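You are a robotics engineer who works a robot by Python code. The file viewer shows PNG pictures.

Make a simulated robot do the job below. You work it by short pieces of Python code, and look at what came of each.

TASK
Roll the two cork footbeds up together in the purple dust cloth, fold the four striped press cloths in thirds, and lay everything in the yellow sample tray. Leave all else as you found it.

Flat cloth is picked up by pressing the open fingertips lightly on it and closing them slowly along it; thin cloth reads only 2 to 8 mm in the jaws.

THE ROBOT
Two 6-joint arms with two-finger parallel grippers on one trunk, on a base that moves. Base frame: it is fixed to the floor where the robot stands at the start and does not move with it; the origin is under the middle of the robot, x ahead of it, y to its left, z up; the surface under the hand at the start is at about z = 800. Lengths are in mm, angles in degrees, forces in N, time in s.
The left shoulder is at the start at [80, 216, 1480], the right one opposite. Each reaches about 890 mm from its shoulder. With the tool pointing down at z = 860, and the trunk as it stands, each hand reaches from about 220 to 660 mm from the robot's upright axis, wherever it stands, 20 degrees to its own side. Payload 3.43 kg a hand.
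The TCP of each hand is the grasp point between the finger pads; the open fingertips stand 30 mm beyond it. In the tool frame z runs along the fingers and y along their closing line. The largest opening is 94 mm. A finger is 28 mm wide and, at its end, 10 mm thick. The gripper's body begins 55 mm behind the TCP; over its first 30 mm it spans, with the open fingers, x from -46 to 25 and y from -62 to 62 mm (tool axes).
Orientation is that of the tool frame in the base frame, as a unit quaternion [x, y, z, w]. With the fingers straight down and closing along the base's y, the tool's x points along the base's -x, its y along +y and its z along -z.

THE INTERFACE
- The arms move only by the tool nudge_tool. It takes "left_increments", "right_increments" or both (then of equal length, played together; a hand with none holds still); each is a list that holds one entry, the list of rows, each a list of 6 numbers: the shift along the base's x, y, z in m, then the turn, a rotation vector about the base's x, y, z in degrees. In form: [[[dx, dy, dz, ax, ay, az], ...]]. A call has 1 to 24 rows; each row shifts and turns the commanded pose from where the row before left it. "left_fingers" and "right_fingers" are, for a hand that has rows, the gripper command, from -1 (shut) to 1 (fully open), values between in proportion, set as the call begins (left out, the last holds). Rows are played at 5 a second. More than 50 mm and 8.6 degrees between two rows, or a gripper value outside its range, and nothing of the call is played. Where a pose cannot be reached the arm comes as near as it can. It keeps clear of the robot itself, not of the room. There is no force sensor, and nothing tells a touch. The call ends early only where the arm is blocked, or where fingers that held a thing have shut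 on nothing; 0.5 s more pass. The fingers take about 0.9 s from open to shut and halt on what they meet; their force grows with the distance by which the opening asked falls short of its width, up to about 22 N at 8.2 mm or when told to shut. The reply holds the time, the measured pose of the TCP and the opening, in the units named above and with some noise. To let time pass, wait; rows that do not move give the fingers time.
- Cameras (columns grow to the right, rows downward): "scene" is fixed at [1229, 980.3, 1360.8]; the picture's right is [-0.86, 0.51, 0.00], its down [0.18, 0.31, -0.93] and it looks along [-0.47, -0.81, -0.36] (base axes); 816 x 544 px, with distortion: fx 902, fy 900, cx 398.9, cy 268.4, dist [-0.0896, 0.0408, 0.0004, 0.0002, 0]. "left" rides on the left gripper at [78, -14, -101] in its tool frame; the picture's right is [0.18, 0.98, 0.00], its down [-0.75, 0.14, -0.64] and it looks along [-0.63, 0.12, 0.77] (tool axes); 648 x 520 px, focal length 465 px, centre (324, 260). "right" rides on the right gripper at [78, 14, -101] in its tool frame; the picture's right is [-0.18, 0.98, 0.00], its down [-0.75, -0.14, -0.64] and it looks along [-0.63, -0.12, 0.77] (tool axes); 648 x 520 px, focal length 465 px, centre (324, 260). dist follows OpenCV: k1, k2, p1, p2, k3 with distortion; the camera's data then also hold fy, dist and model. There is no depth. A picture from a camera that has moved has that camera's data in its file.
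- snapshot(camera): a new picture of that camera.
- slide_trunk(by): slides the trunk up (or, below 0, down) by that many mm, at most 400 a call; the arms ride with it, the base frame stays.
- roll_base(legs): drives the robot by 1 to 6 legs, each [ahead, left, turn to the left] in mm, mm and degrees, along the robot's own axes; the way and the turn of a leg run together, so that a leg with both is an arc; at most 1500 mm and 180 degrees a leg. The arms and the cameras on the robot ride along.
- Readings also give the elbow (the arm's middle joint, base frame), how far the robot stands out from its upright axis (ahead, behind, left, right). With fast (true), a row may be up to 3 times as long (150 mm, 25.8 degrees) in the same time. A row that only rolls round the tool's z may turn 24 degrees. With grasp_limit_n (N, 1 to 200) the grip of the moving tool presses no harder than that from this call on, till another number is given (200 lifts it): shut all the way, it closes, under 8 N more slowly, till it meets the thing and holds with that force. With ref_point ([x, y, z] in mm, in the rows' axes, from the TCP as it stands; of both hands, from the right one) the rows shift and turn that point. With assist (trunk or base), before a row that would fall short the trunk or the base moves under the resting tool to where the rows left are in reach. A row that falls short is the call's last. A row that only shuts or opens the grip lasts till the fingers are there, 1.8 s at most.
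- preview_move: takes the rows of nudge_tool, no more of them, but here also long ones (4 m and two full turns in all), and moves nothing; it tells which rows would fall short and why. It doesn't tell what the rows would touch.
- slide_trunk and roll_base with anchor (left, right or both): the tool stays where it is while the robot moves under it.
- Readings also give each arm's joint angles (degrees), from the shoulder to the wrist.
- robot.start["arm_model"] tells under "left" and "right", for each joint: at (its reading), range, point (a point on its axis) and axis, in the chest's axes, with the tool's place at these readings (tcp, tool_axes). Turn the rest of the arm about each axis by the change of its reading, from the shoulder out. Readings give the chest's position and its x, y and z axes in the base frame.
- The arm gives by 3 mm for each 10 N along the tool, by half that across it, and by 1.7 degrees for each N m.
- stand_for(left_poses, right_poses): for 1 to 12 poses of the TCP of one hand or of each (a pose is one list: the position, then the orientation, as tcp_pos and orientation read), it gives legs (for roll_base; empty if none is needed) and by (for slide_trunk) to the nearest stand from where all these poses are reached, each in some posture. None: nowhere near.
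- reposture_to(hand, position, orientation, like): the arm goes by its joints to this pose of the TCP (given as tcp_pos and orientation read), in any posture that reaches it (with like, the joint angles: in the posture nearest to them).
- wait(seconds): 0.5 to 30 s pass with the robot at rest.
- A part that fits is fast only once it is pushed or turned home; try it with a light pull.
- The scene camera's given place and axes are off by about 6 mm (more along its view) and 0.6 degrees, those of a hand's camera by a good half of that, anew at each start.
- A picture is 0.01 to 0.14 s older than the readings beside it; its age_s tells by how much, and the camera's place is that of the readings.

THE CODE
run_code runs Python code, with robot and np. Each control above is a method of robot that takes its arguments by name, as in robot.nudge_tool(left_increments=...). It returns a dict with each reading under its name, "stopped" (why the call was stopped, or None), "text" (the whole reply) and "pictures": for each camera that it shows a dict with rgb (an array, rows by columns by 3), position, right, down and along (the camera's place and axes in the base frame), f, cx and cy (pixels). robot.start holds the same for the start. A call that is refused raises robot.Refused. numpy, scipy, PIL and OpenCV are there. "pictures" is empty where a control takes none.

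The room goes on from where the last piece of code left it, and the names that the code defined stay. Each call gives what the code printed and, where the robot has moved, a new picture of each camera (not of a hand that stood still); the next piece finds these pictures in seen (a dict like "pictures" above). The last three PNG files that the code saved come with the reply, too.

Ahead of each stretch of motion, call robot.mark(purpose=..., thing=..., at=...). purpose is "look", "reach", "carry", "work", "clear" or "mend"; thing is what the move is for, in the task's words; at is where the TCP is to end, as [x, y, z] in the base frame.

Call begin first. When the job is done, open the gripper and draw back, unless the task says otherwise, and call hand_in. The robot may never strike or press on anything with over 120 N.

Request:
begin()

```text
The code runs in /workdir/runs/start0.
clock: 0.0
left_tcp_pos: [544.3, 175.4, 1038.1]
left_orientation: [0.002, 1.0, 0.001, 0.002]
left_opening: 94.0
left_joint angles: [-5.0, 20.0, 0.0, 93.2, -0.1, -113.0, 4.8]
left_elbow: [238.0, 202.0, 1152.0]
right_tcp_pos: [394.9, -237.2, 1007.2]
right_orientation: [0.001, 1.0, 0.0, 0.0]
right_opening: 94.0
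right_joint angles: [3.9, -4.2, 0.0, 118.3, 0.0, -114.2, -3.9]
right_elbow: [91.0, -216.0, 1116.0]
trunk travel left (down, up): [-812.0, 28.0]
robot x, y, heading: [-3.5, -0.1, 0.0]
stands out: [590.0, 330.0, 300.0, 300.0]
chest position: [0.3, 0.0, 1480.2]
chest axes: [[1.0, 0.0, -0.0002], [0.0, 1.0, 0.0], [0.0002, 0.0, 1.0]]
at 0 s; pictures: scene, right, left
```

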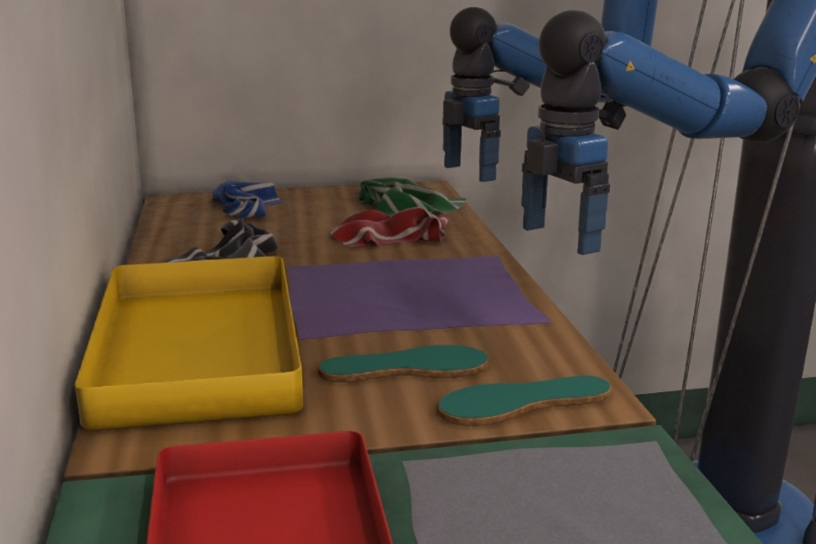

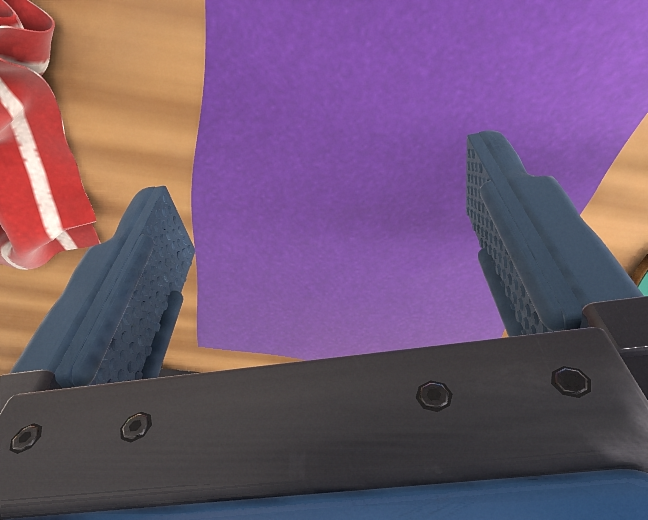

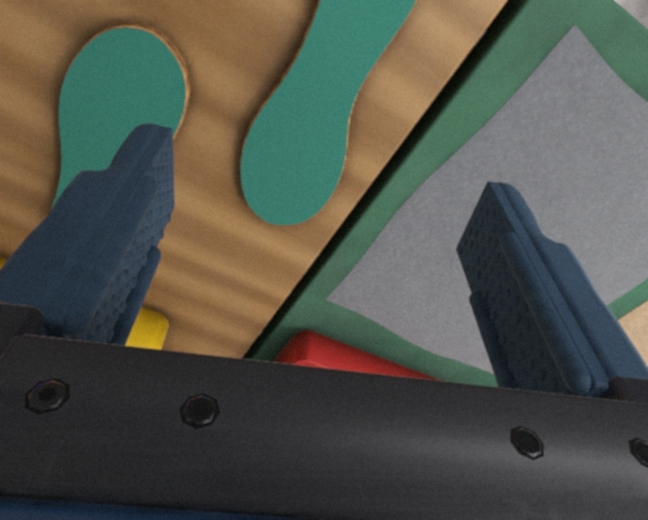

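```python
import numpy as np, cv2, json
from PIL import Image
S=robot.start
print(S.keys())
for k,v in S.items():
    if k not in('pictures','text'): print(k,v)
for c,p in S['pictures'].items():
    print(c,{k:(v if k!='rgb' else v.shape) for k,v in p.items()})
im=S['pictures']['scene']['rgb']
Image.fromarray(im).resize((1632,1088),Image.LANCZOS).save('scene2.png')
Image.fromarray(im[160:300,130:510]).resize((1520,560),Image.LANCZOS).save('scene_crop.png')
```

```text
dict_keys(['stopped', 'text', 'clock', 'left_tcp_pos', 'left_orientation', 'left_opening', 'left_joint angles', 'left_elbow', 'right_tcp_pos', 'right_orientation', 'right_opening', 'right_joint angles', 'right_elbow', 'trunk travel left (down, up)', 'robot x, y, heading', 'stands out', 'chest position', 'chest axes', 'pictures', 'arm_model'])
stopped None
clock 0.0
left_tcp_pos [544.3, 175.4, 1038.1]
left_orientation [0.002, 1.0, 0.001, 0.002]
left_opening 94.0
left_joint angles [-5.0, 20.0, 0.0, 93.2, -0.1, -113.0, 4.8]
left_elbow [238.0, 202.0, 1152.0]
right_tcp_pos [394.9, -237.2, 1007.2]
right_orientation [0.001, 1.0, 0.0, 0.0]
right_opening 94.0
right_joint angles [3.9, -4.2, 0.0, 118.3, 0.0, -114.2, -3.9]
right_elbow [91.0, -216.0, 1116.0]
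trunk travel left (down, up) [-812.0, 28.0]
robot x, y, heading [-3.5, -0.1, 0.0]
stands out [590.0, 330.0, 300.0, 300.0]
chest position [0.3, 0.0, 1480.2]
chest axes [[1.0, 0.0, -0.0002], [0.0, 1.0, 0.0], [0.0002, 0.0, 1.0]]
arm_model {'left': {'at': [-5.01, 19.96, 0.0, 93.23, -0.12, -112.98, 4.77], 'range': [[-107.0, 107.0], [-66.0, 124.0], [0.0, 0.0], [2.0, 147.0], [-164.0, 164.0], [-115.0, 115.0], [-172.0, 172.0]], 'point': [[79.7, 215.6, 102.1], [79.7, 215.6, 0.2], [116.7, 212.4, -102.0], [237.7, 201.8, -327.8], [345.3, 192.4, -321.7], [543.0, 175.1, -236.6], [543.3, 175.2, -306.6]], 'axis': [[-0.0002, 0.0, 1.0], [-0.0872, -0.9962, 0.0], [0.0, 0.0, 0.0], [-0.0872, -0.9962, 0.0], [-0.9156, 0.0802, -0.3941], [-0.0864, -0.9963, -0.0019], [-0.0042, -0.0016, 1.0]], 'slides': [False, False, False, False, False, False, False], 'tcp': [543.8, 175.4, -441.6], 'tool_axes': [[-1.0, 0.0033, -0.0042], [0.0033, 1.0, 0.0016], [0.0042, 0.0016, -1.0]]}, 'right': {'at': [3.94, -4.16, 0.0, 118.35, 0.04, -114.18, -3.87], 'range': [[-107.0, 107.0], [-66.0, 124.0], [0.0, 0.0], [2.0, 147.0], [-164.0, 164.0], [-115.0, 115.0], [-172.0, 172.0]], 'point': [[79.7, -215.6, 102.1], [79.7, -215.6, 0.2], [71.8, -215.1, -108.2], [90.3, -216.3, -363.9], [197.9, -223.7, -356.0], [394.5, -237.3, -267.5], [394.5, -237.2, -337.5]], 'axis': [[0.0002, 0.0, -1.0], [-0.0687, -0.9976, 0.0], [0.0, 0.0, 0.0], [-0.0687, -0.9976, 0.0], [0.91, -0.0626, 0.4099], [-0.0684, -0.9977, -0.0006], [0.0004, 0.0006, -1.0]], 'slides': [False, False, False, False, False, False, False], 'tcp': [394.5, -237.1, -472.5], 'tool_axes': [[-1.0, 0.0009, -0.0004], [0.0009, 1.0, 0.0006], [0.0004, 0.0006, -1.0]]}}
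scene {'position': array([1229. ,  980.3, 1360.8]), 'right': array([-0.8631,  0.505 ,  0.    ]), 'down': array([ 0.1819,  0.3109, -0.9329]), 'along': array([-0.4711, -0.8052, -0.3602]), 'f': 902.0, 'cx': 398.9, 'cy': 268.4, 'fy': 900.0, 'dist': array([-0.0896,  0.0408,  0.0004,  0.0002,  0.    ]), 'model': 'radial', 'age_s': 0.087, 'rgb': (544, 816, 3)}
right {'position': array([ 317.6, -222.2, 1108.3]), 'right': array([ 1.862e-01,  9.825e-01, -2.000e-04]), 'down': array([ 0.7539, -0.1426,  0.6414]), 'along': array([ 0.6301, -0.1196, -0.7672]), 'f': 464.7, 'cx': 324.0, 'cy': 260.0, 'age_s': 0.038, 'rgb': (520, 648, 3)}
left {'position': array([ 466.5,  161.2, 1138.3]), 'right': array([-1.794e-01,  9.838e-01,  2.000e-04]), 'down': array([0.7521, 0.1371, 0.6446]), 'along': array([ 0.6342,  0.1157, -0.7645]), 'f': 464.7, 'cx': 324.0, 'cy': 260.0, 'age_s': 0.044, 'rgb': (520, 648, 3)}
at 0 s; pictures: scene2.png, scene_crop.png
```

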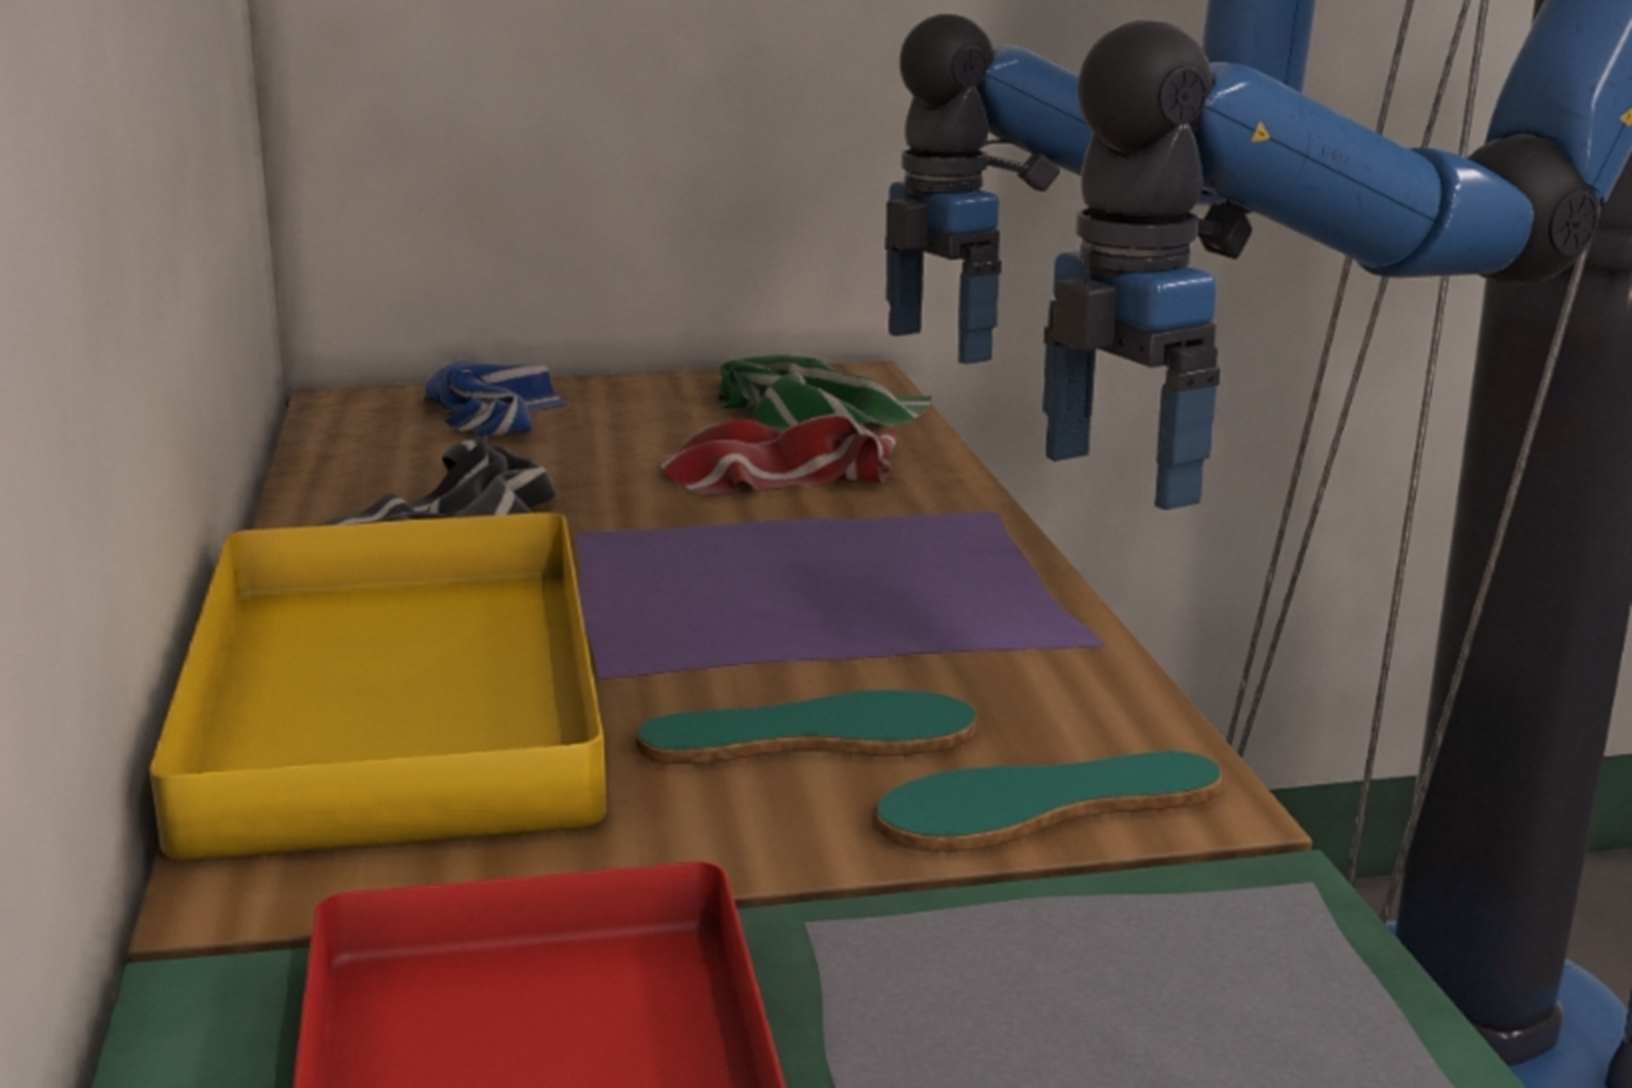

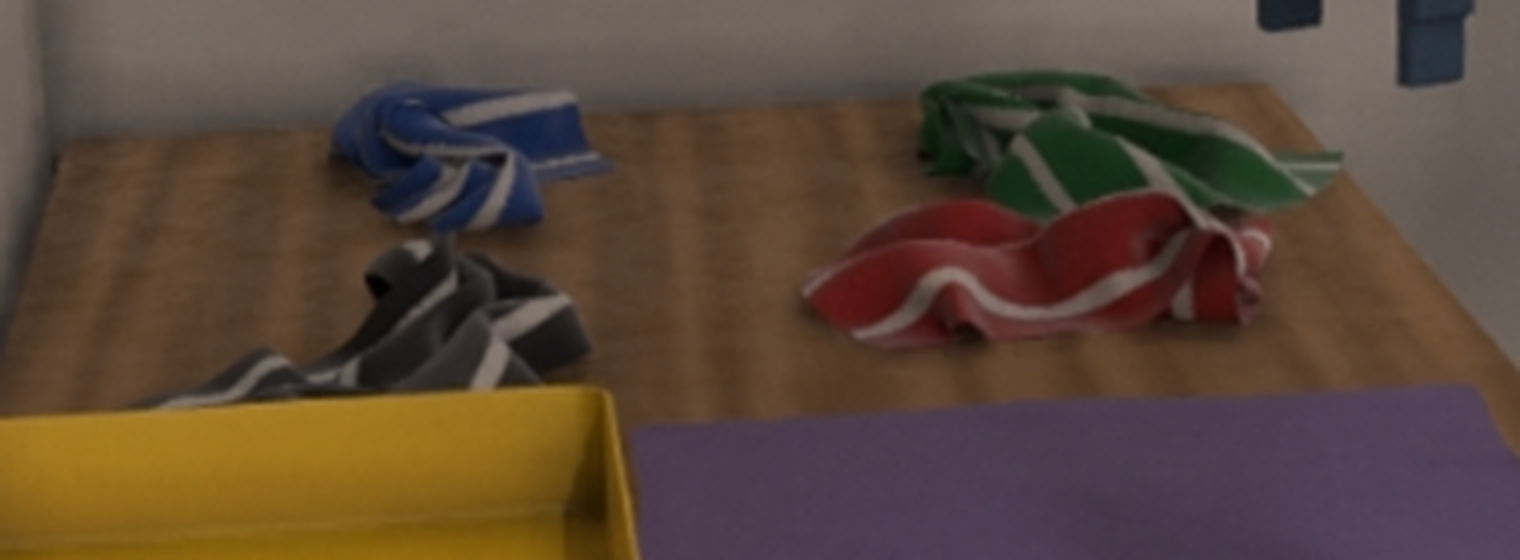

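```python
def camK(p):
    return np.array([[p['f'],0,p['cx']],[0,p.get('fy',p['f']),p['cy']],[0,0,1.]]), np.array(p.get('dist',np.zeros(5)),float)
def camR(p):
    R=np.array([p['right'],p['down'],p['along']],float)
    u,s,vt=np.linalg.svd(R); return u@vt
def ray(p,u,v):
    K,d=camK(p)
    x=cv2.undistortPoints(np.array([[[u,v]]],float),K,d)[0,0]
    r=camR(p).T@np.array([x[0],x[1],1.]); return r/np.linalg.norm(r)
def bp(p,u,v,z=800):
    r=ray(p,u,v); o=np.array(p['position'],float); return o+r*(z-o[2])/r[2]
def proj(p,P):
    P=np.atleast_2d(np.array(P,float)); K,d=camK(p)
    Q=(P-np.array(p['position']))@camR(p).T
    x=Q[:,0]/Q[:,2]; y=Q[:,1]/Q[:,2]; r2=x*x+y*y
    k=1+d[0]*r2+d[1]*r2*r2+d[4]*r2**3
    xd=x*k+2*d[2]*x*y+d[3]*(r2+2*x*x); yd=y*k+d[2]*(r2+2*y*y)+2*d[3]*x*y
    uv=np.stack([K[0,0]*xd+K[0,2],K[1,1]*yd+K[1,2]],1)
    uv[(Q[:,2]<=1)|(r2>2)]=-1e4
    return uv
def tri(obs):
    A=np.zeros((3,3));b=np.zeros(3)
    for p,u,v in obs:
        r=ray(p,u,v);M=np.eye(3)-np.outer(r,r);A+=M;b+=M@np.array(p['position'])
    X=np.linalg.solve(A,b)
    return X,[np.round(proj(p,X)[0]-[u,v],1) for p,u,v in obs]
def top(p,x0,x1,y0,y1,z=800,s=1.0,grid=50,gain=1.0):
    # picture: up = +x, left = +y
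    H=int((x1-x0)*s);W=int((y1-y0)*s)
    X,Y=np.meshgrid(x1-np.arange(H)/s,y1-np.arange(W)/s,indexing='ij')
    uv=proj(p,np.stack([X.ravel(),Y.ravel(),np.full(X.size,z)],1)).astype(np.float32)
    im=cv2.remap(np.ascontiguousarray(p['rgb']),uv[:,0].reshape(H,W),uv[:,1].reshape(H,W),cv2.INTER_CUBIC)
    im=np.clip(im*gain,0,255).astype(np.uint8)
    if grid:
        ov=im.copy()
        for x in range(int(np.ceil(x0/grid))*grid,int(x1)+1,grid):
            r=int(round((x1-x)*s)); cv2.line(ov,(0,r),(W,r),(255,255,255),1)
        for y in range(int(np.ceil(y0/grid))*grid,int(y1)+1,grid):
            c=int(round((y1-y)*s)); cv2.line(ov,(c,0),(c,H),(255,255,255),1)
        im=cv2.addWeighted(im,0.75,ov,0.25,0)
        for x in range(int(np.ceil(x0/grid))*grid,int(x1)+1,grid):
            cv2.putText(im,str(x),(2,int((x1-x)*s)-2),0,0.4,(0,255,255),1)
        for y in range(int(np.ceil(y0/grid))*grid,int(y1)+1,grid):
            cv2.putText(im,str(y),(int((y1-y)*s)+2,H-4),0,0.4,(0,255,255),1)
    return im
def save(im,n): Image.fromarray(im).save(n)
P0=S['pictures']
save(top(P0['scene'],0,1400,-1100,700,s=0.9,grid=100,gain=1.4),'top_scene.png')
save(top(P0['left'],300,1200,-200,700,s=1,grid=100),'top_left.png')
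save(top(P0['right'],200,1100,-700,200,s=1,grid=100),'top_right.png')
```

```text
at 0 s; pictures: top_scene.png, top_left.png, top_right.png
```

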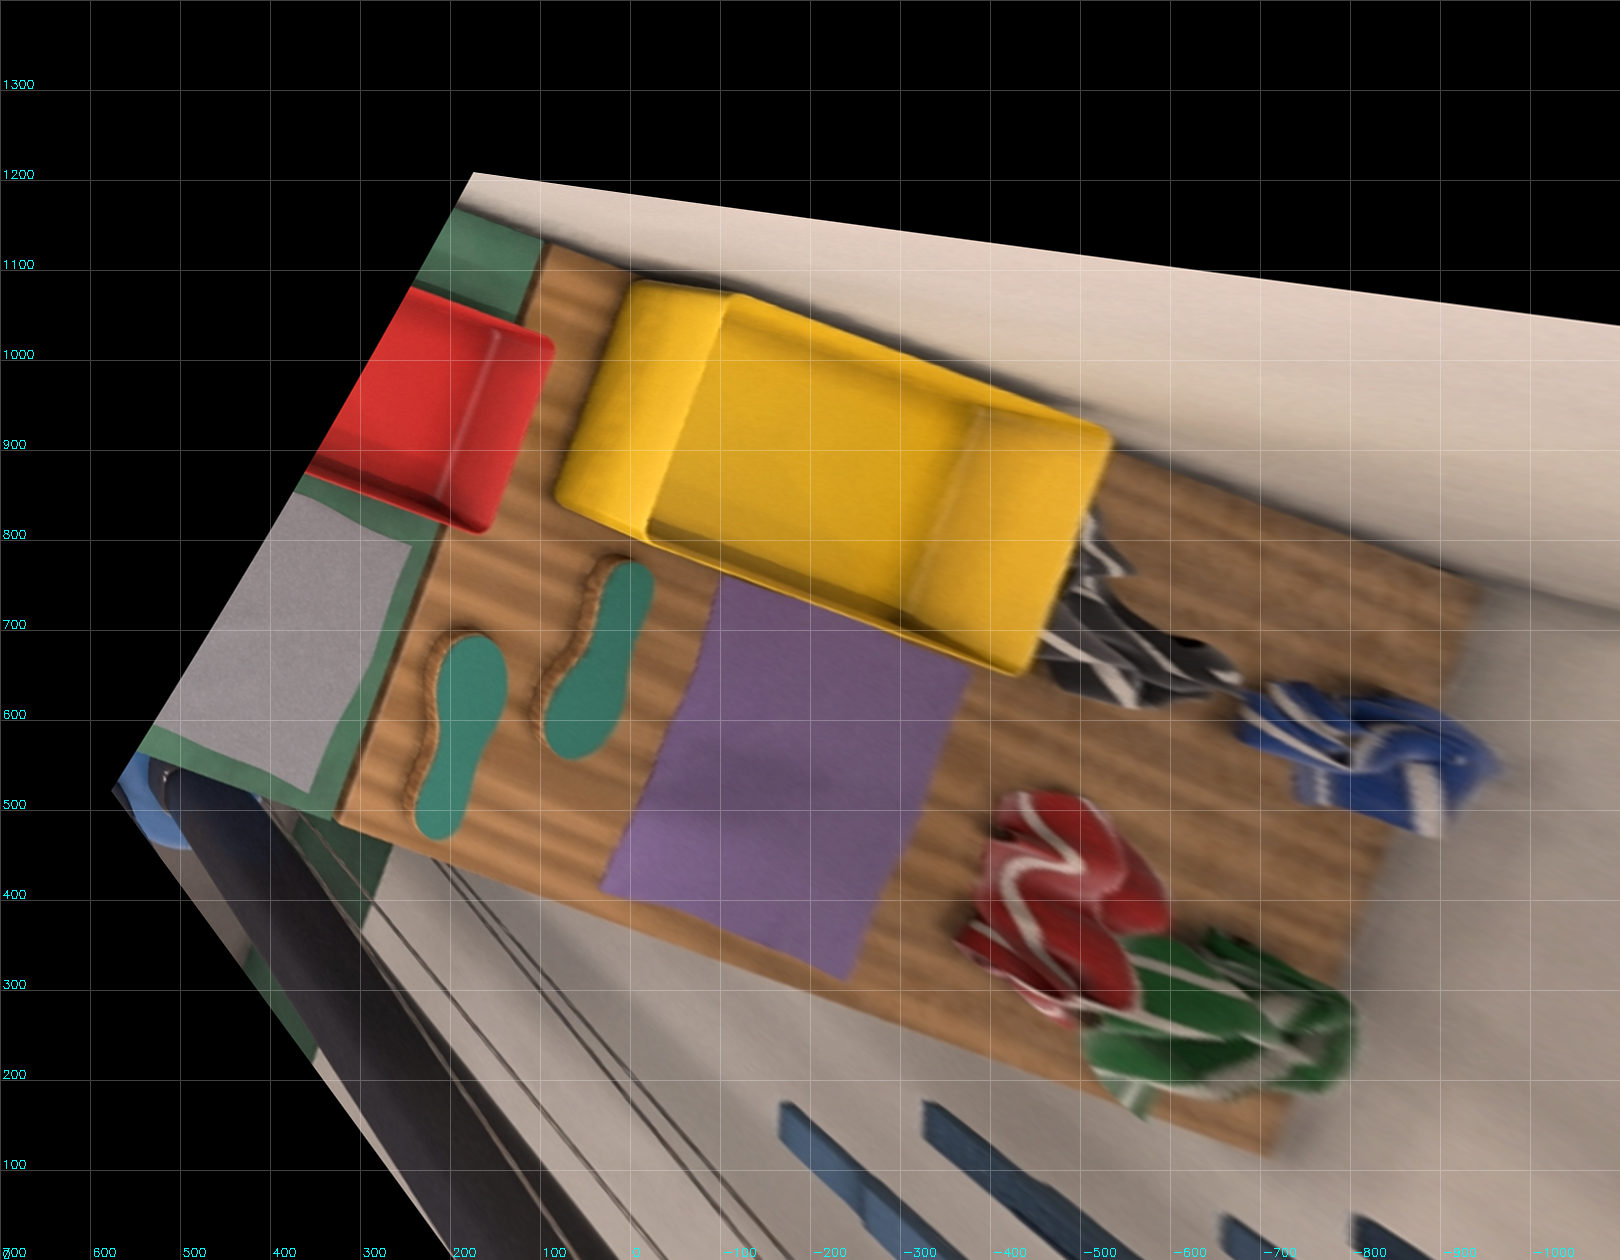

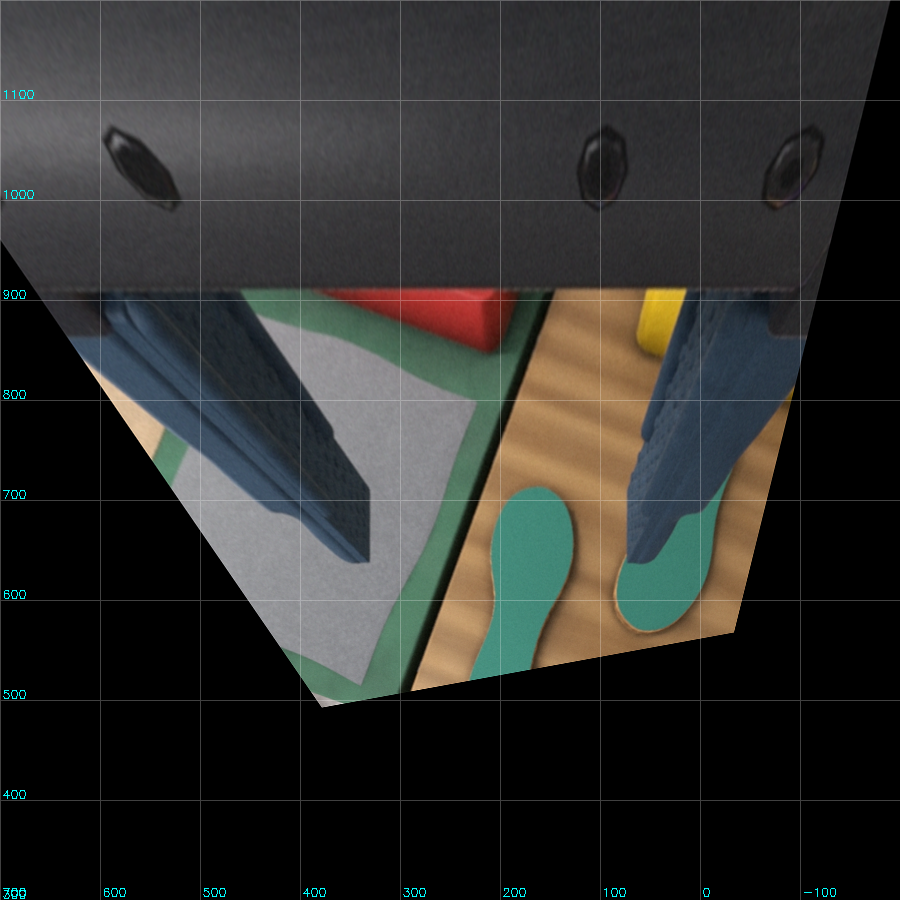

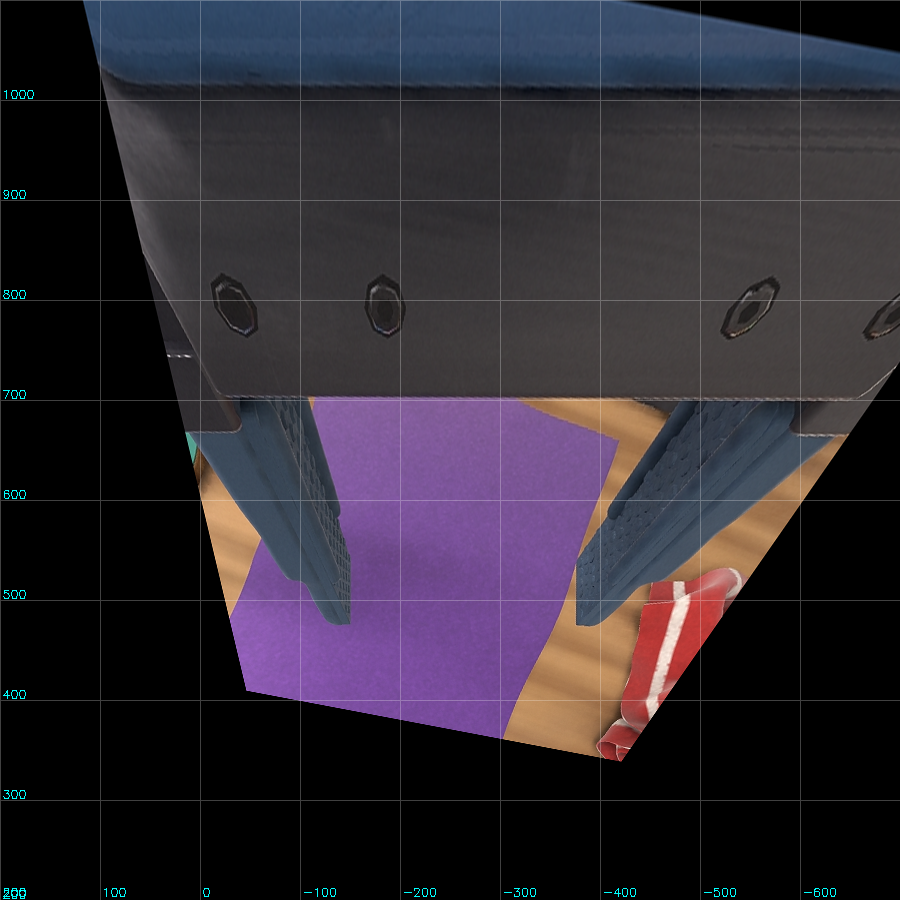

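```python
def crop(p,u0,v0,u1,v1,s=4,gain=1.0,step=20):
    im=p['rgb'][v0:v1,u0:u1]
    im=cv2.resize(im,None,fx=s,fy=s,interpolation=cv2.INTER_CUBIC)
    im=np.clip(im*gain,0,255).astype(np.uint8)
    if step:
        for u in range(int(np.ceil(u0/step))*step,u1,step):
            c=int((u-u0+.5)*s); cv2.line(im,(c,0),(c,8),(0,255,255),1); cv2.putText(im,str(u),(c-10,20),0,0.35,(0,255,255),1)
        for v in range(int(np.ceil(v0/step))*step,v1,step):
            r=int((v-v0+.5)*s); cv2.line(im,(0,r),(8,r),(0,255,255),1); cv2.putText(im,str(v),(10,r+4),0,0.35,(0,255,255),1)
    return im
from scipy.spatial.transform import Rotation as Rot
def tips(pos,q,op):
    R=Rot.from_quat(q).as_matrix(); out=[]
    for sy in(-1,1):
        for sx in(-1,1):
            for t in (0,10):
                out.append(np.array(pos)+R@np.array([14*sx,sy*(op/2+t),30]))
    return np.array(out)
im=crop(P0['scene'],420,120,640,270,s=6,gain=1.5)
for h in('left','right'):
    for uv in proj(P0['scene'],tips(S[h+'_tcp_pos'],S[h+'_orientation'],94)):
        cv2.circle(im,(int((uv[0]-420+.5)*6),int((uv[1]-120+.5)*6)),2,(255,0,0),-1)
save(im,'a.png')
ims=[]
for h in('left','right'):
    im=crop(P0[h],0,0,648,400,s=2,gain=1.3,step=50)
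    for uv in proj(P0[h],tips(S[h+'_tcp_pos'],S[h+'_orientation'],94)):
        cv2.circle(im,(int((uv[0]+.5)*2),int((uv[1]+.5)*2)),2,(255,0,0),-1)
    save(im,h+'.png')
```

```text
at 0 s; pictures: a.png, left.png, right.png
```

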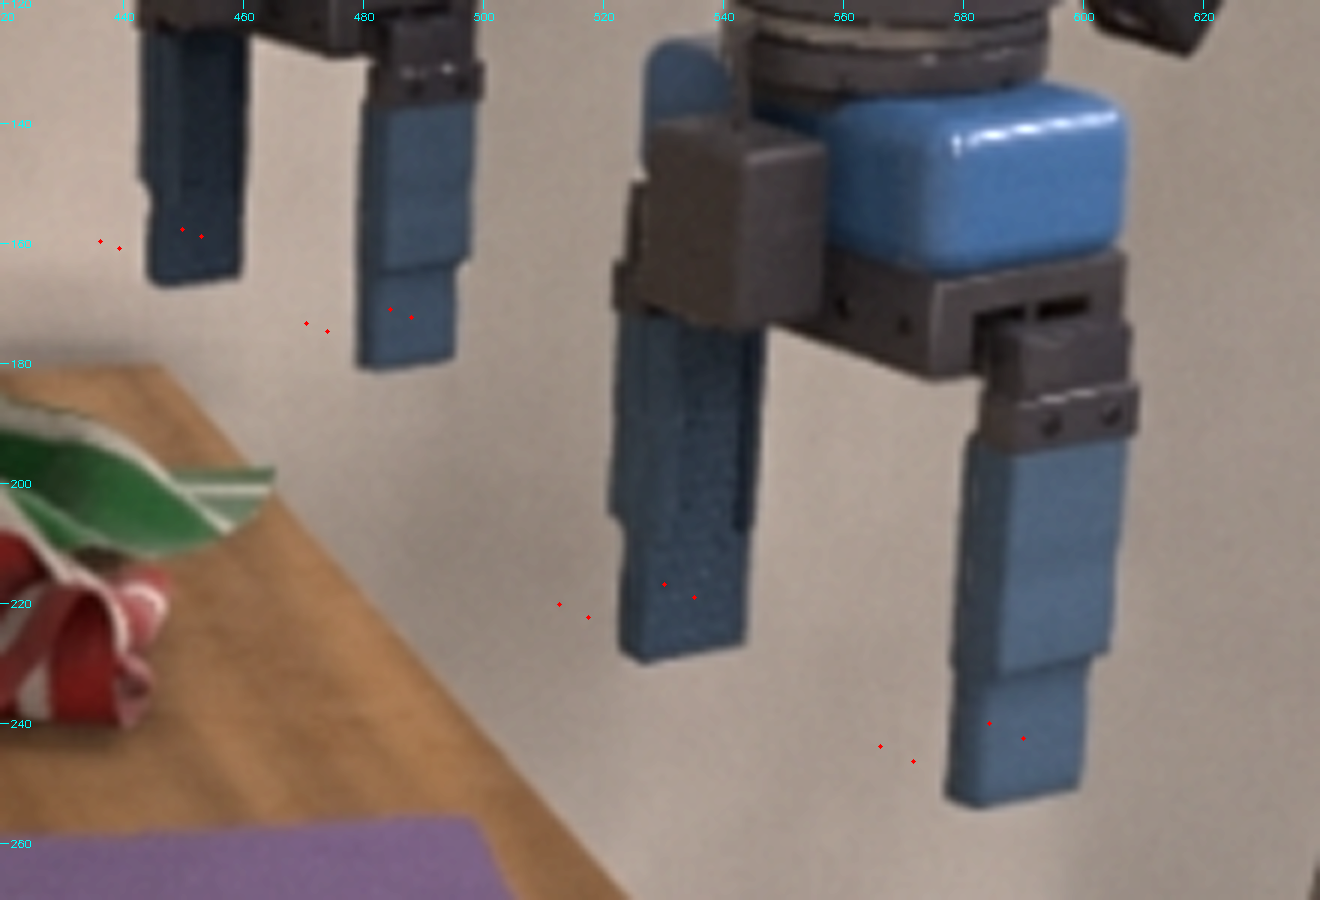

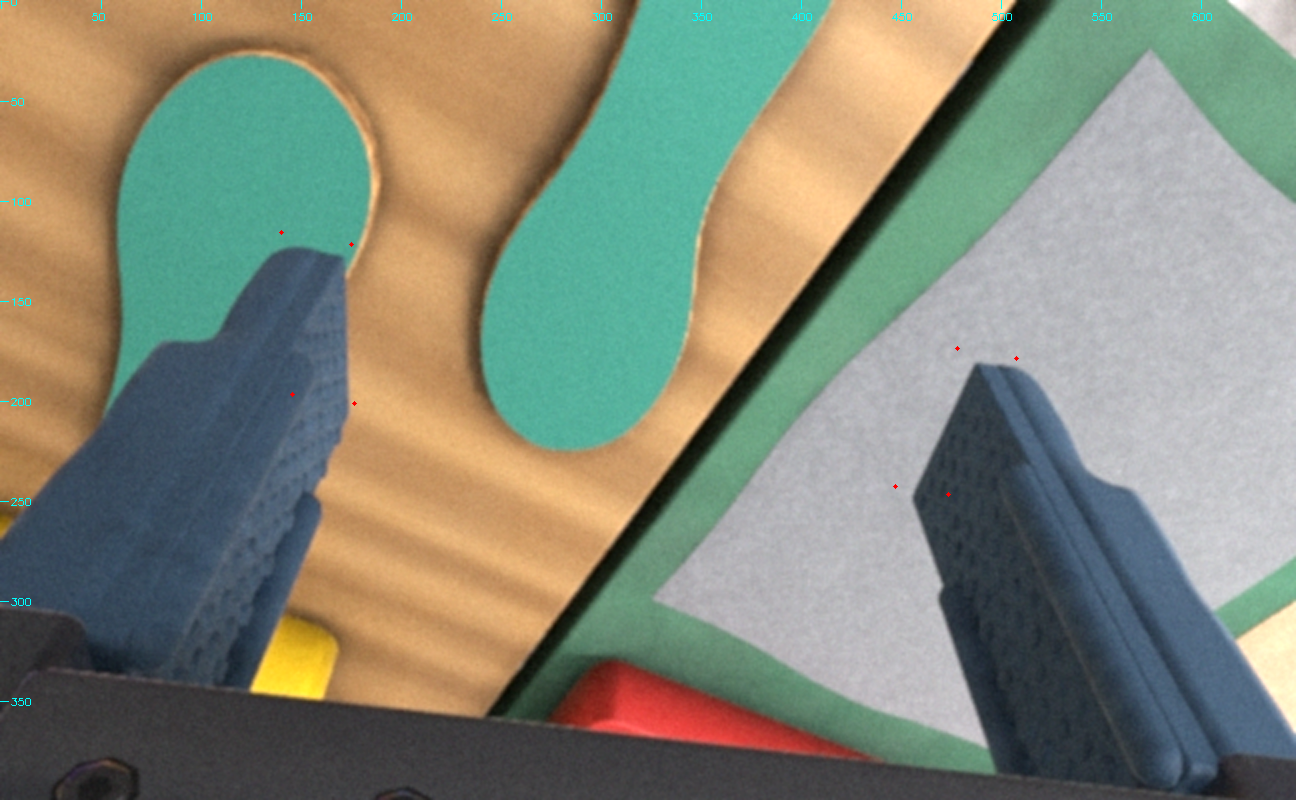

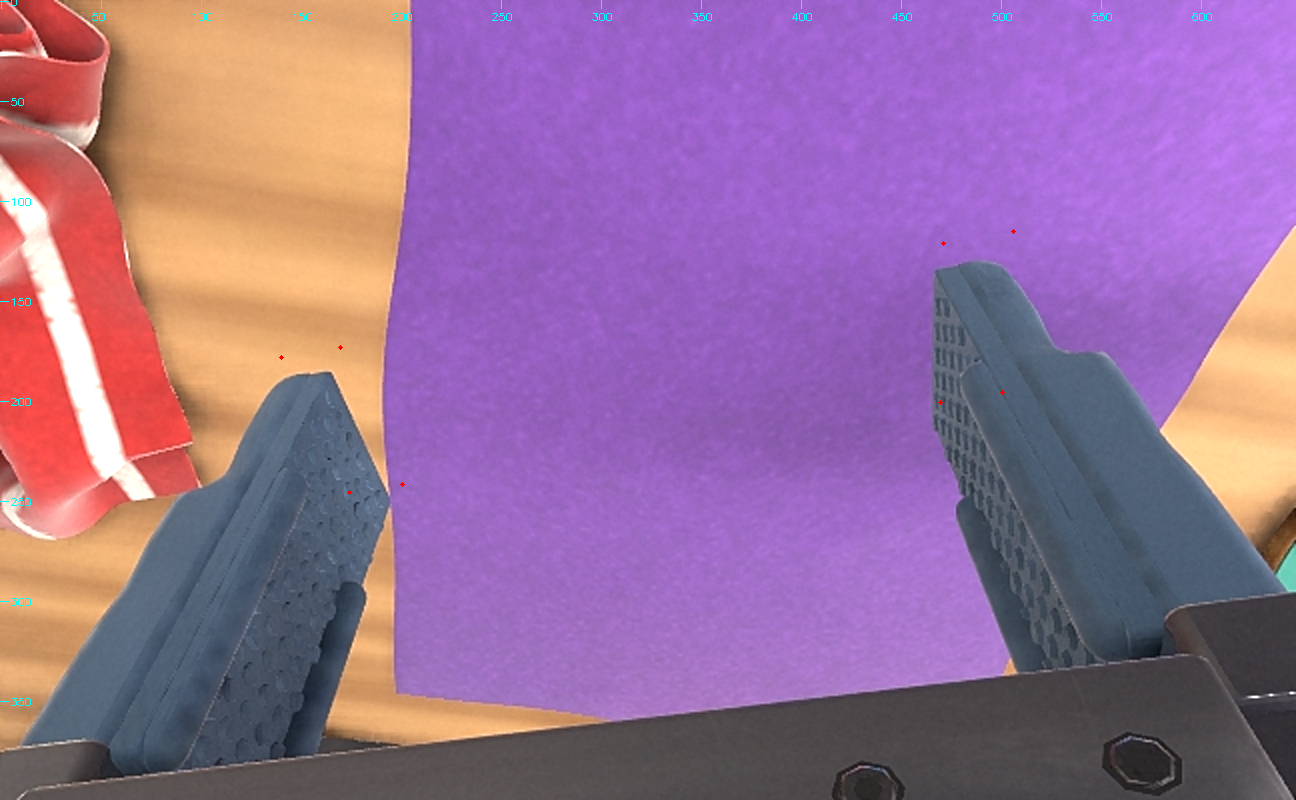

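```python
from scipy.optimize import least_squares
CAL={'scene':np.zeros(6),'left':np.zeros(6),'right':np.zeros(6)}  # in camera axes: shift mm, rot deg
def corr(p,name,c=None):
    c=CAL[name] if c is None else c
    R=camR(p); q=dict(p)
    q['position']=np.array(p['position'],float)+R.T@c[:3]
    R2=Rot.from_rotvec(np.radians(c[3:])).as_matrix()@R
    q['right'],q['down'],q['along']=R2
    return q
FIX=[] # (name,pic,X,uv,sig)
for h,offs in(('left',[(9.4,7.8),(10.5,8.2)]),('right',[(7.5,6.6),(8,6.9)])):
    T=tips(S[h+'_tcp_pos'],S[h+'_orientation'],94)
    for i in(0,1):
        X=T[4*i:4*i+4].mean(0); FIX.append(('scene',P0['scene'],X,proj(P0['scene'],X)[0]+offs[i],0.5))
def innertips(h,R_):
    R=Rot.from_quat(R_[h+'_orientation']).as_matrix();op=R_[h+'_opening']
    return [np.array(R_[h+'_tcp_pos'])+R@np.array([14*sx,sy*op/2,30]) for sy in(-1,1) for sx in(1,-1)]
for h,uvs in(('left',[(172,128),(173.5,206),(488,181),(456,248.5)]),('right',[(164.5,186),(194,249),(466.5,134.5),(466.5,215)])):
    for X,uv in zip(innertips(h,S),uvs):
        print(h,proj(P0[h],X)[0].round(1),uv)
        FIX.append((h,P0[h],X,np.array(uv),3.0))
PTS=[dict(obs=[('left',P0['left'],574.5,24),('scene',P0['scene'],657.5,441)]),
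     dict(obs=[('left',P0['left'],326,299.5),('scene',P0['scene'],402.5,460.5)]),
     dict(obs=[('right',P0['right'],197,346),('scene',P0['scene'],287.5,266.5)],z=801,sz=3)]
def bundle():
    names=['scene','left','right']
    X0=[tri([(corr(p,n),u,v) for n,p,u,v in d['obs']])[0] for d in PTS]
    def f(x):
        C={n:x[6*i:6*i+6] for i,n in enumerate(names)}; r=[]
        r+=list(C['scene']/[5,5,8,.5,.5,.5])+list(C['left']/[2.5,2.5,3.5,.3,.3,.3])+list(C['right']/[2.5,2.5,3.5,.3,.3,.3])
        for n,p,X,uv,s in FIX: r+=list((proj(corr(p,n,C[n]),X)[0]-uv)/s)
        for k,d in enumerate(PTS):
            X=x[18+3*k:21+3*k]
            for n,p,u,v in d['obs']: r+=list((proj(corr(p,n,C[n]),X)[0]-[u,v])/(0.8 if n=='scene' else 1.5))
            if 'z' in d: r.append((X[2]-d['z'])/d['sz'])
        return np.array(r)
    s=least_squares(f,np.concatenate([CAL[n] for n in names]+X0),loss='soft_l1')
    for i,n in enumerate(names): CAL[n]=s.x[6*i:6*i+6]
    print({n:CAL[n].round(2) for n in names}); print(s.x[18:].reshape(-1,3).round(1)); print(np.round(s.fun[18:],1))
bundle()
sc=corr(P0['scene'],'scene')
for n,uv in dict(fl=(655.5,421.5),fr=(446,180.5),bl=(66,473.5),br=(145,195)).items(): print(n,bp(sc,*uv).round(0))
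```

```text
left [175.3 121.7] (172, 128)
left [176.9 201.3] (173.5, 206)
left [478.  173.9] (488, 181)
left [447.1 242.6] (456, 248.5)
right [169.7 173.3] (164.5, 186)
right [200.6 241.8] (194, 249)
right [471.2 121.1] (466.5, 134.5)
right [469.9 200.5] (466.5, 215)
{'scene': array([-4.43, -3.82, 11.  , -0.33,  0.3 , -0.02]), 'left': array([-1.05, -2.37,  4.74, -0.11, -0.06, -0.05]), 'right': array([ 1.5 , -3.91,  0.32,  0.03, -0.02,  0.11])}
[[ 514.3  336.5  800.8]
 [ 791.8  221.9  802.2]
 [ 654.2 -415.3  800.9]]
[ 0.1 -0.1 -0.1 -0.1  0.1  0.2 -0.  -0.1  0.4 -0.6  0.5  0.6 -0.7 -0.5
 -0.9  0.4  0.  -0.4  0.7  1.1  0.  -0.1 -0.3 -0.9  0.3 -0.1 -0.4  0.1
 -0.1  0.1  0.   0.  -0.1  0.3  0.2  0.2 -0. ]
fl [482. 302. 800.]
fr [  99. -762.  800.]
bl [1127.   58.  800.]
br [  748. -1006.   800.]
at 0 s; pictures: none, as the robot has not moved
```

```python
TH=-19.8
RT=Rot.from_euler('z',TH,degrees=True); RTm=RT.as_matrix()
def B(p): return RTm@np.array(p,float)      # table -> base
def T(p): return RTm.T@np.array(p,float)    # base -> table
def cam(p,name):
    q=corr(p,name)
    for k in('position','right','down','along'): q[k]=T(q[k])
    return q
sc=cam(P0['scene'],'scene')
save(top(sc,250,1100,-800,600,s=1.1,grid=100,gain=1.4),'top_scene.png')
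for n,uv in dict(fl=(655.5,421.5),fr=(446,180.5),bl=(66,473.5),br=(145,195),p1=(550,322.5),p2=(499,256),p3=(287.5,266.5),p4=(299,338.5),tb1=(301,411),tb2=(83,429)).items(): print(n,bp(sc,*uv).round(0))
for z in(850,860,870):
  print(z,[bp(sc,*uv,z=z).round(0) for uv in[(300,371),(77,387),(114,266),(283,256.5)]])
save(crop(P0['scene'],300,325,630,440,s=5,gain=1.5),'a.png')
save(crop(P0['scene'],600,250,816,544,s=4,gain=2),'b.png')
```

```text
fl [352. 447. 800.]
fr [ 351. -684.  800.]
bl [1041.  436.  800.]
br [1045. -693.  800.]
p1 [381. 143. 800.]
p2 [ 374. -156.  800.]
p3 [ 756. -173.  800.]
p4 [759. 130. 800.]
tb1 [773. 342. 800.]
tb2 [1036.  340.  800.]
850 [array([771., 331., 850.]), array([1038.,  326.,  850.]), array([1041.,  -93.,  850.]), array([767., -87., 850.])]
860 [array([772., 350., 860.]), array([1034.,  346.,  860.]), array([1037.,  -66.,  860.]), array([768., -60., 860.])]
870 [array([773., 370., 870.]), array([1030.,  365.,  870.]), array([1032.,  -38.,  870.]), array([769., -32., 870.])]
at 0 s; pictures: top_scene.png, a.png, b.png
```

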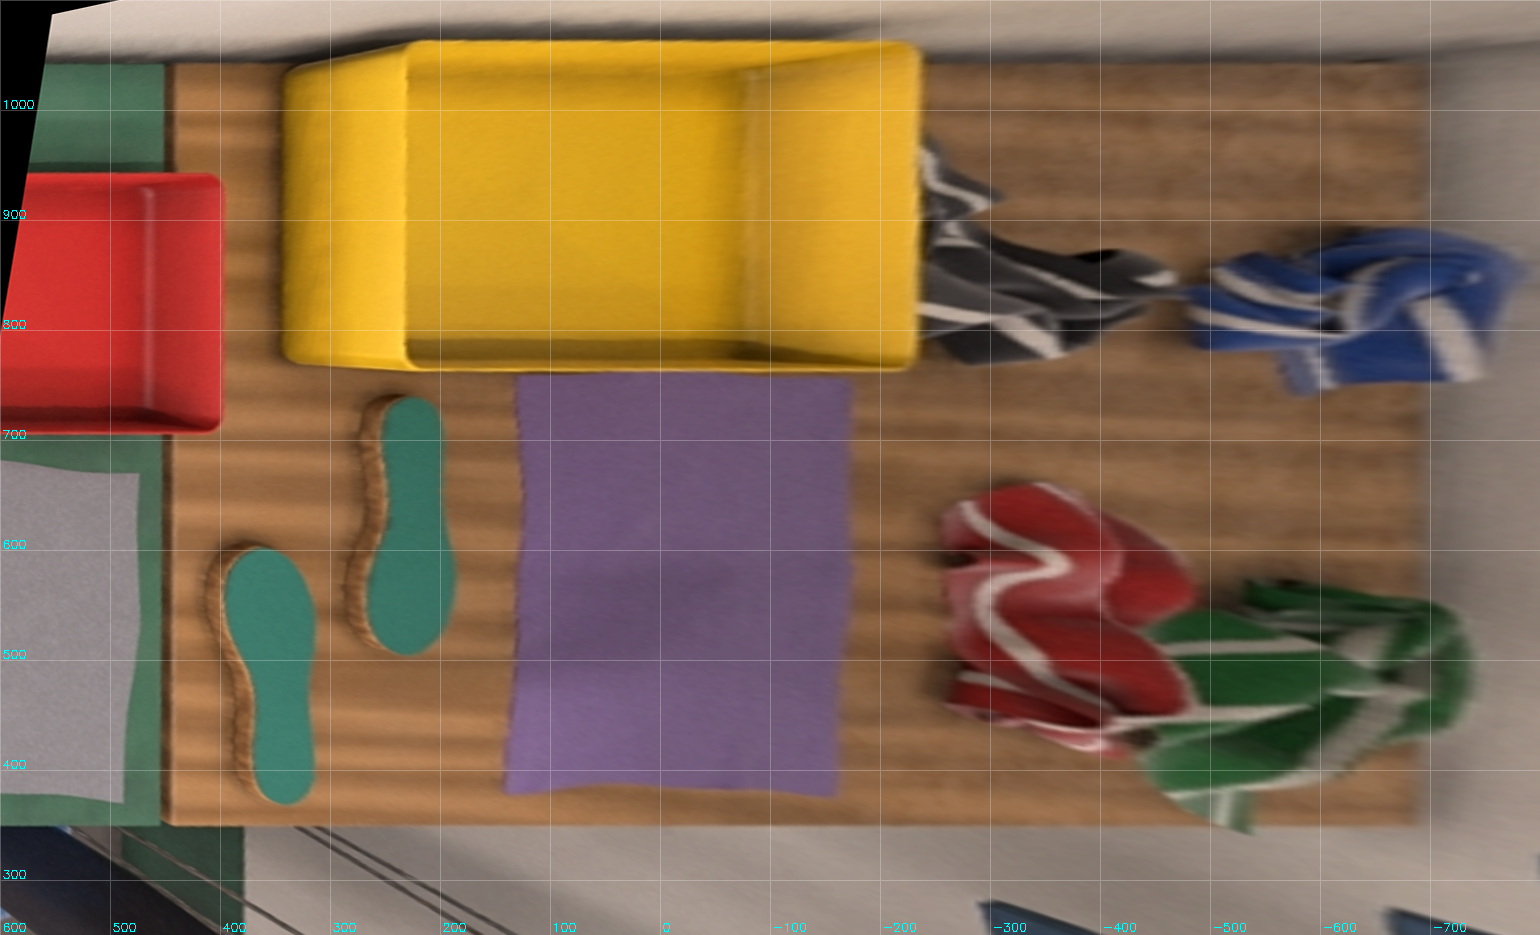

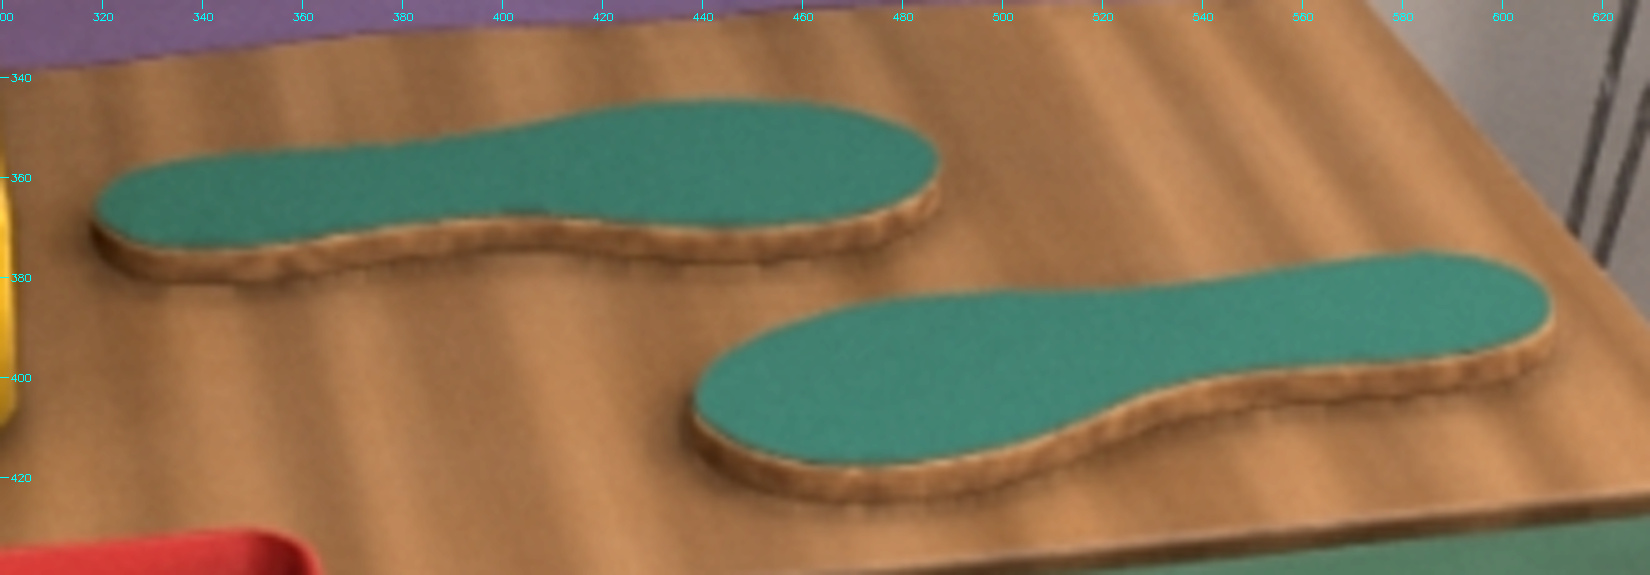

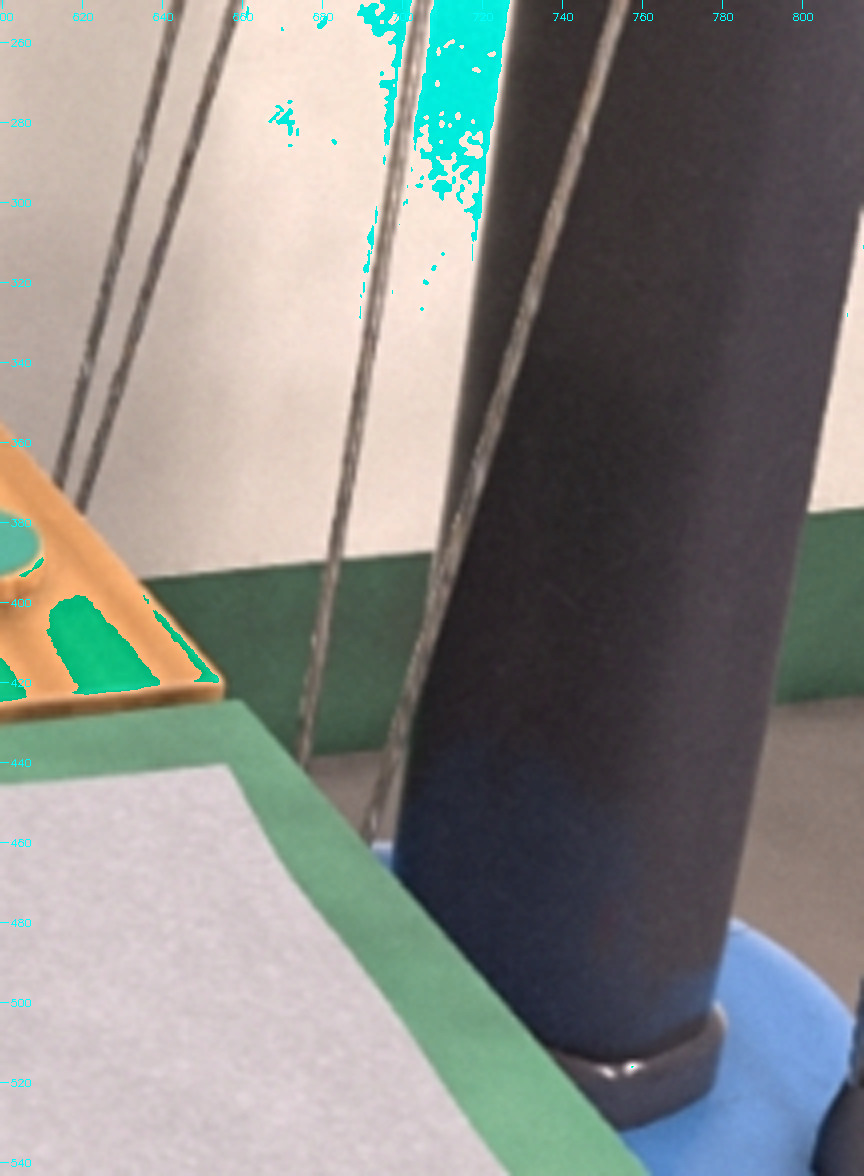

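```python
AM=S['arm_model']; JI=[0,1,3,4,5,6]
def fk(h,q):
    m=AM[h]; R=np.eye(3); t=np.zeros(3); pts=[]
    for k,i in enumerate(JI):
        ax=np.array(m['axis'][i]);ax=ax/np.linalg.norm(ax); p=np.array(m['point'][i])
        pts.append(R@p+t)
        Ri=Rot.from_rotvec(ax*np.radians(q[k]-m['at'][i])).as_matrix()
        t=R@(p-Ri@p)+t; R=R@Ri
    return R@np.array(m['tcp'])+t, R@np.array(m['tool_axes']).T, pts
def ik(h,pos,R,stand,q0=None):
    # pos,R in table axes; stand=(a,b,heading in table axes,chest z)
    Rz=Rot.from_euler('z',stand[2],degrees=True).as_matrix()
    p=Rz.T@(np.array(pos)-[stand[0],stand[1],stand[3]]); Rr=Rz.T@R
    m=AM[h]; lo=np.array([m['range'][i][0] for i in JI]); hi=np.array([m['range'][i][1] for i in JI])
    q0=np.array([0,20,70,0,-90,0.]) if q0 is None else np.clip(q0,lo+.01,hi-.01)
    def f(q):
        a,b,_=fk(h,q); return np.concatenate([a-p,200*Rot.from_matrix(b@Rr.T).as_rotvec()])
    s=least_squares(f,q0,bounds=(lo,hi),xtol=1e-5,ftol=1e-5,max_nfev=60)
    pts=[Rz@x+[stand[0],stand[1],stand[3]] for x in fk(h,s.x)[2]]
    return s.x,np.linalg.norm(s.fun),pts
R0=np.diag([-1.,1,-1])
def ori(yaw=0,tilt=0,tdir=0):
    # table axes. yaw: turn about z from the neutral pose (closing along b). tilt: fingertips lean toward direction tdir
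    ax=np.array([np.sin(np.radians(tdir)),-np.cos(np.radians(tdir)),0])
    return Rot.from_rotvec(ax*np.radians(tilt)).as_matrix()@Rot.from_euler('z',yaw,degrees=True).as_matrix()@R0
print(ori(0,30,0)[:,2])
for cz in(1480,1400,1320,1250,1150):
    for tl in(0,20,40):
        ok=[a for a in range(250,1000,25) if ik('left',[a,120,830],ori(0,tl),(0,0,0,cz))[1]<2]
        print(cz,tl,(min(ok),max(ok)) if ok else None)
def poseB(p,R): return list(B(p))+list(Rot.from_matrix(RTm@R).as_quat())
for a in(750,800,850,900,950,1000):
    r=robot.stand_for(left_poses=[poseB([a,100,860],ori())]); print(a,{k:v for k,v in r.items() if k!='pictures'} if r else r)
print(bp(sc,700,436,z=0),bp(sc,810,426,z=0))
```

```text
[ 0.5        0.        -0.8660254]
1480 0 (250, 575)
1480 20 (250, 650)
1480 40 (250, 675)
1400 0 (250, 650)
1400 20 (250, 700)
1400 40 (250, 750)
1320 0 (250, 675)
1320 20 (250, 750)
1320 40 (250, 800)
1250 0 (550, 700)
1250 20 (250, 775)
1250 40 (250, 825)
1150 0 (675, 750)
1150 20 (550, 800)
1150 40 (400, 850)
750 {'stopped': None, 'text': 'legs: [[150.0, -150.0, 0.0], [0.0, 0.0, -15.0]]\nby: -200.0', 'legs': [[150.0, -150.0, 0.0], [0.0, 0.0, -15.0]], 'by': -200.0}
800 {'stopped': None, 'text': 'legs: [[150.0, -150.0, 0.0], [0.0, 0.0, -30.0]]\nby: -200.0', 'legs': [[150.0, -150.0, 0.0], [0.0, 0.0, -30.0]], 'by': -200.0}
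850 {'stopped': None, 'text': 'legs: [[150.0, -75.0, 0.0], [0.0, 0.0, -60.0]]\nby: -200.0', 'legs': [[150.0, -75.0, 0.0], [0.0, 0.0, -60.0]], 'by': -200.0}
900 {'stopped': None, 'text': 'legs: [[150.0, -75.0, 0.0], [0.0, 0.0, -60.0]]\nby: -200.0', 'legs': [[150.0, -75.0, 0.0], [0.0, 0.0, -60.0]], 'by': -200.0}
950 {'stopped': None, 'text': 'legs: [[150.0, -75.0, 0.0], [0.0, 0.0, -60.0]]\nby: -200.0', 'legs': [[150.0, -75.0, 0.0], [0.0, 0.0, -60.0]], 'by': -200.0}
1000 {'stopped': None, 'text': 'legs: None\nby: None', 'legs': None, 'by': None}
[-416.99859727 -705.72555688    0.        ] [-765.08723278 -691.29067647    0.        ]
at 0 s; pictures: scene
```

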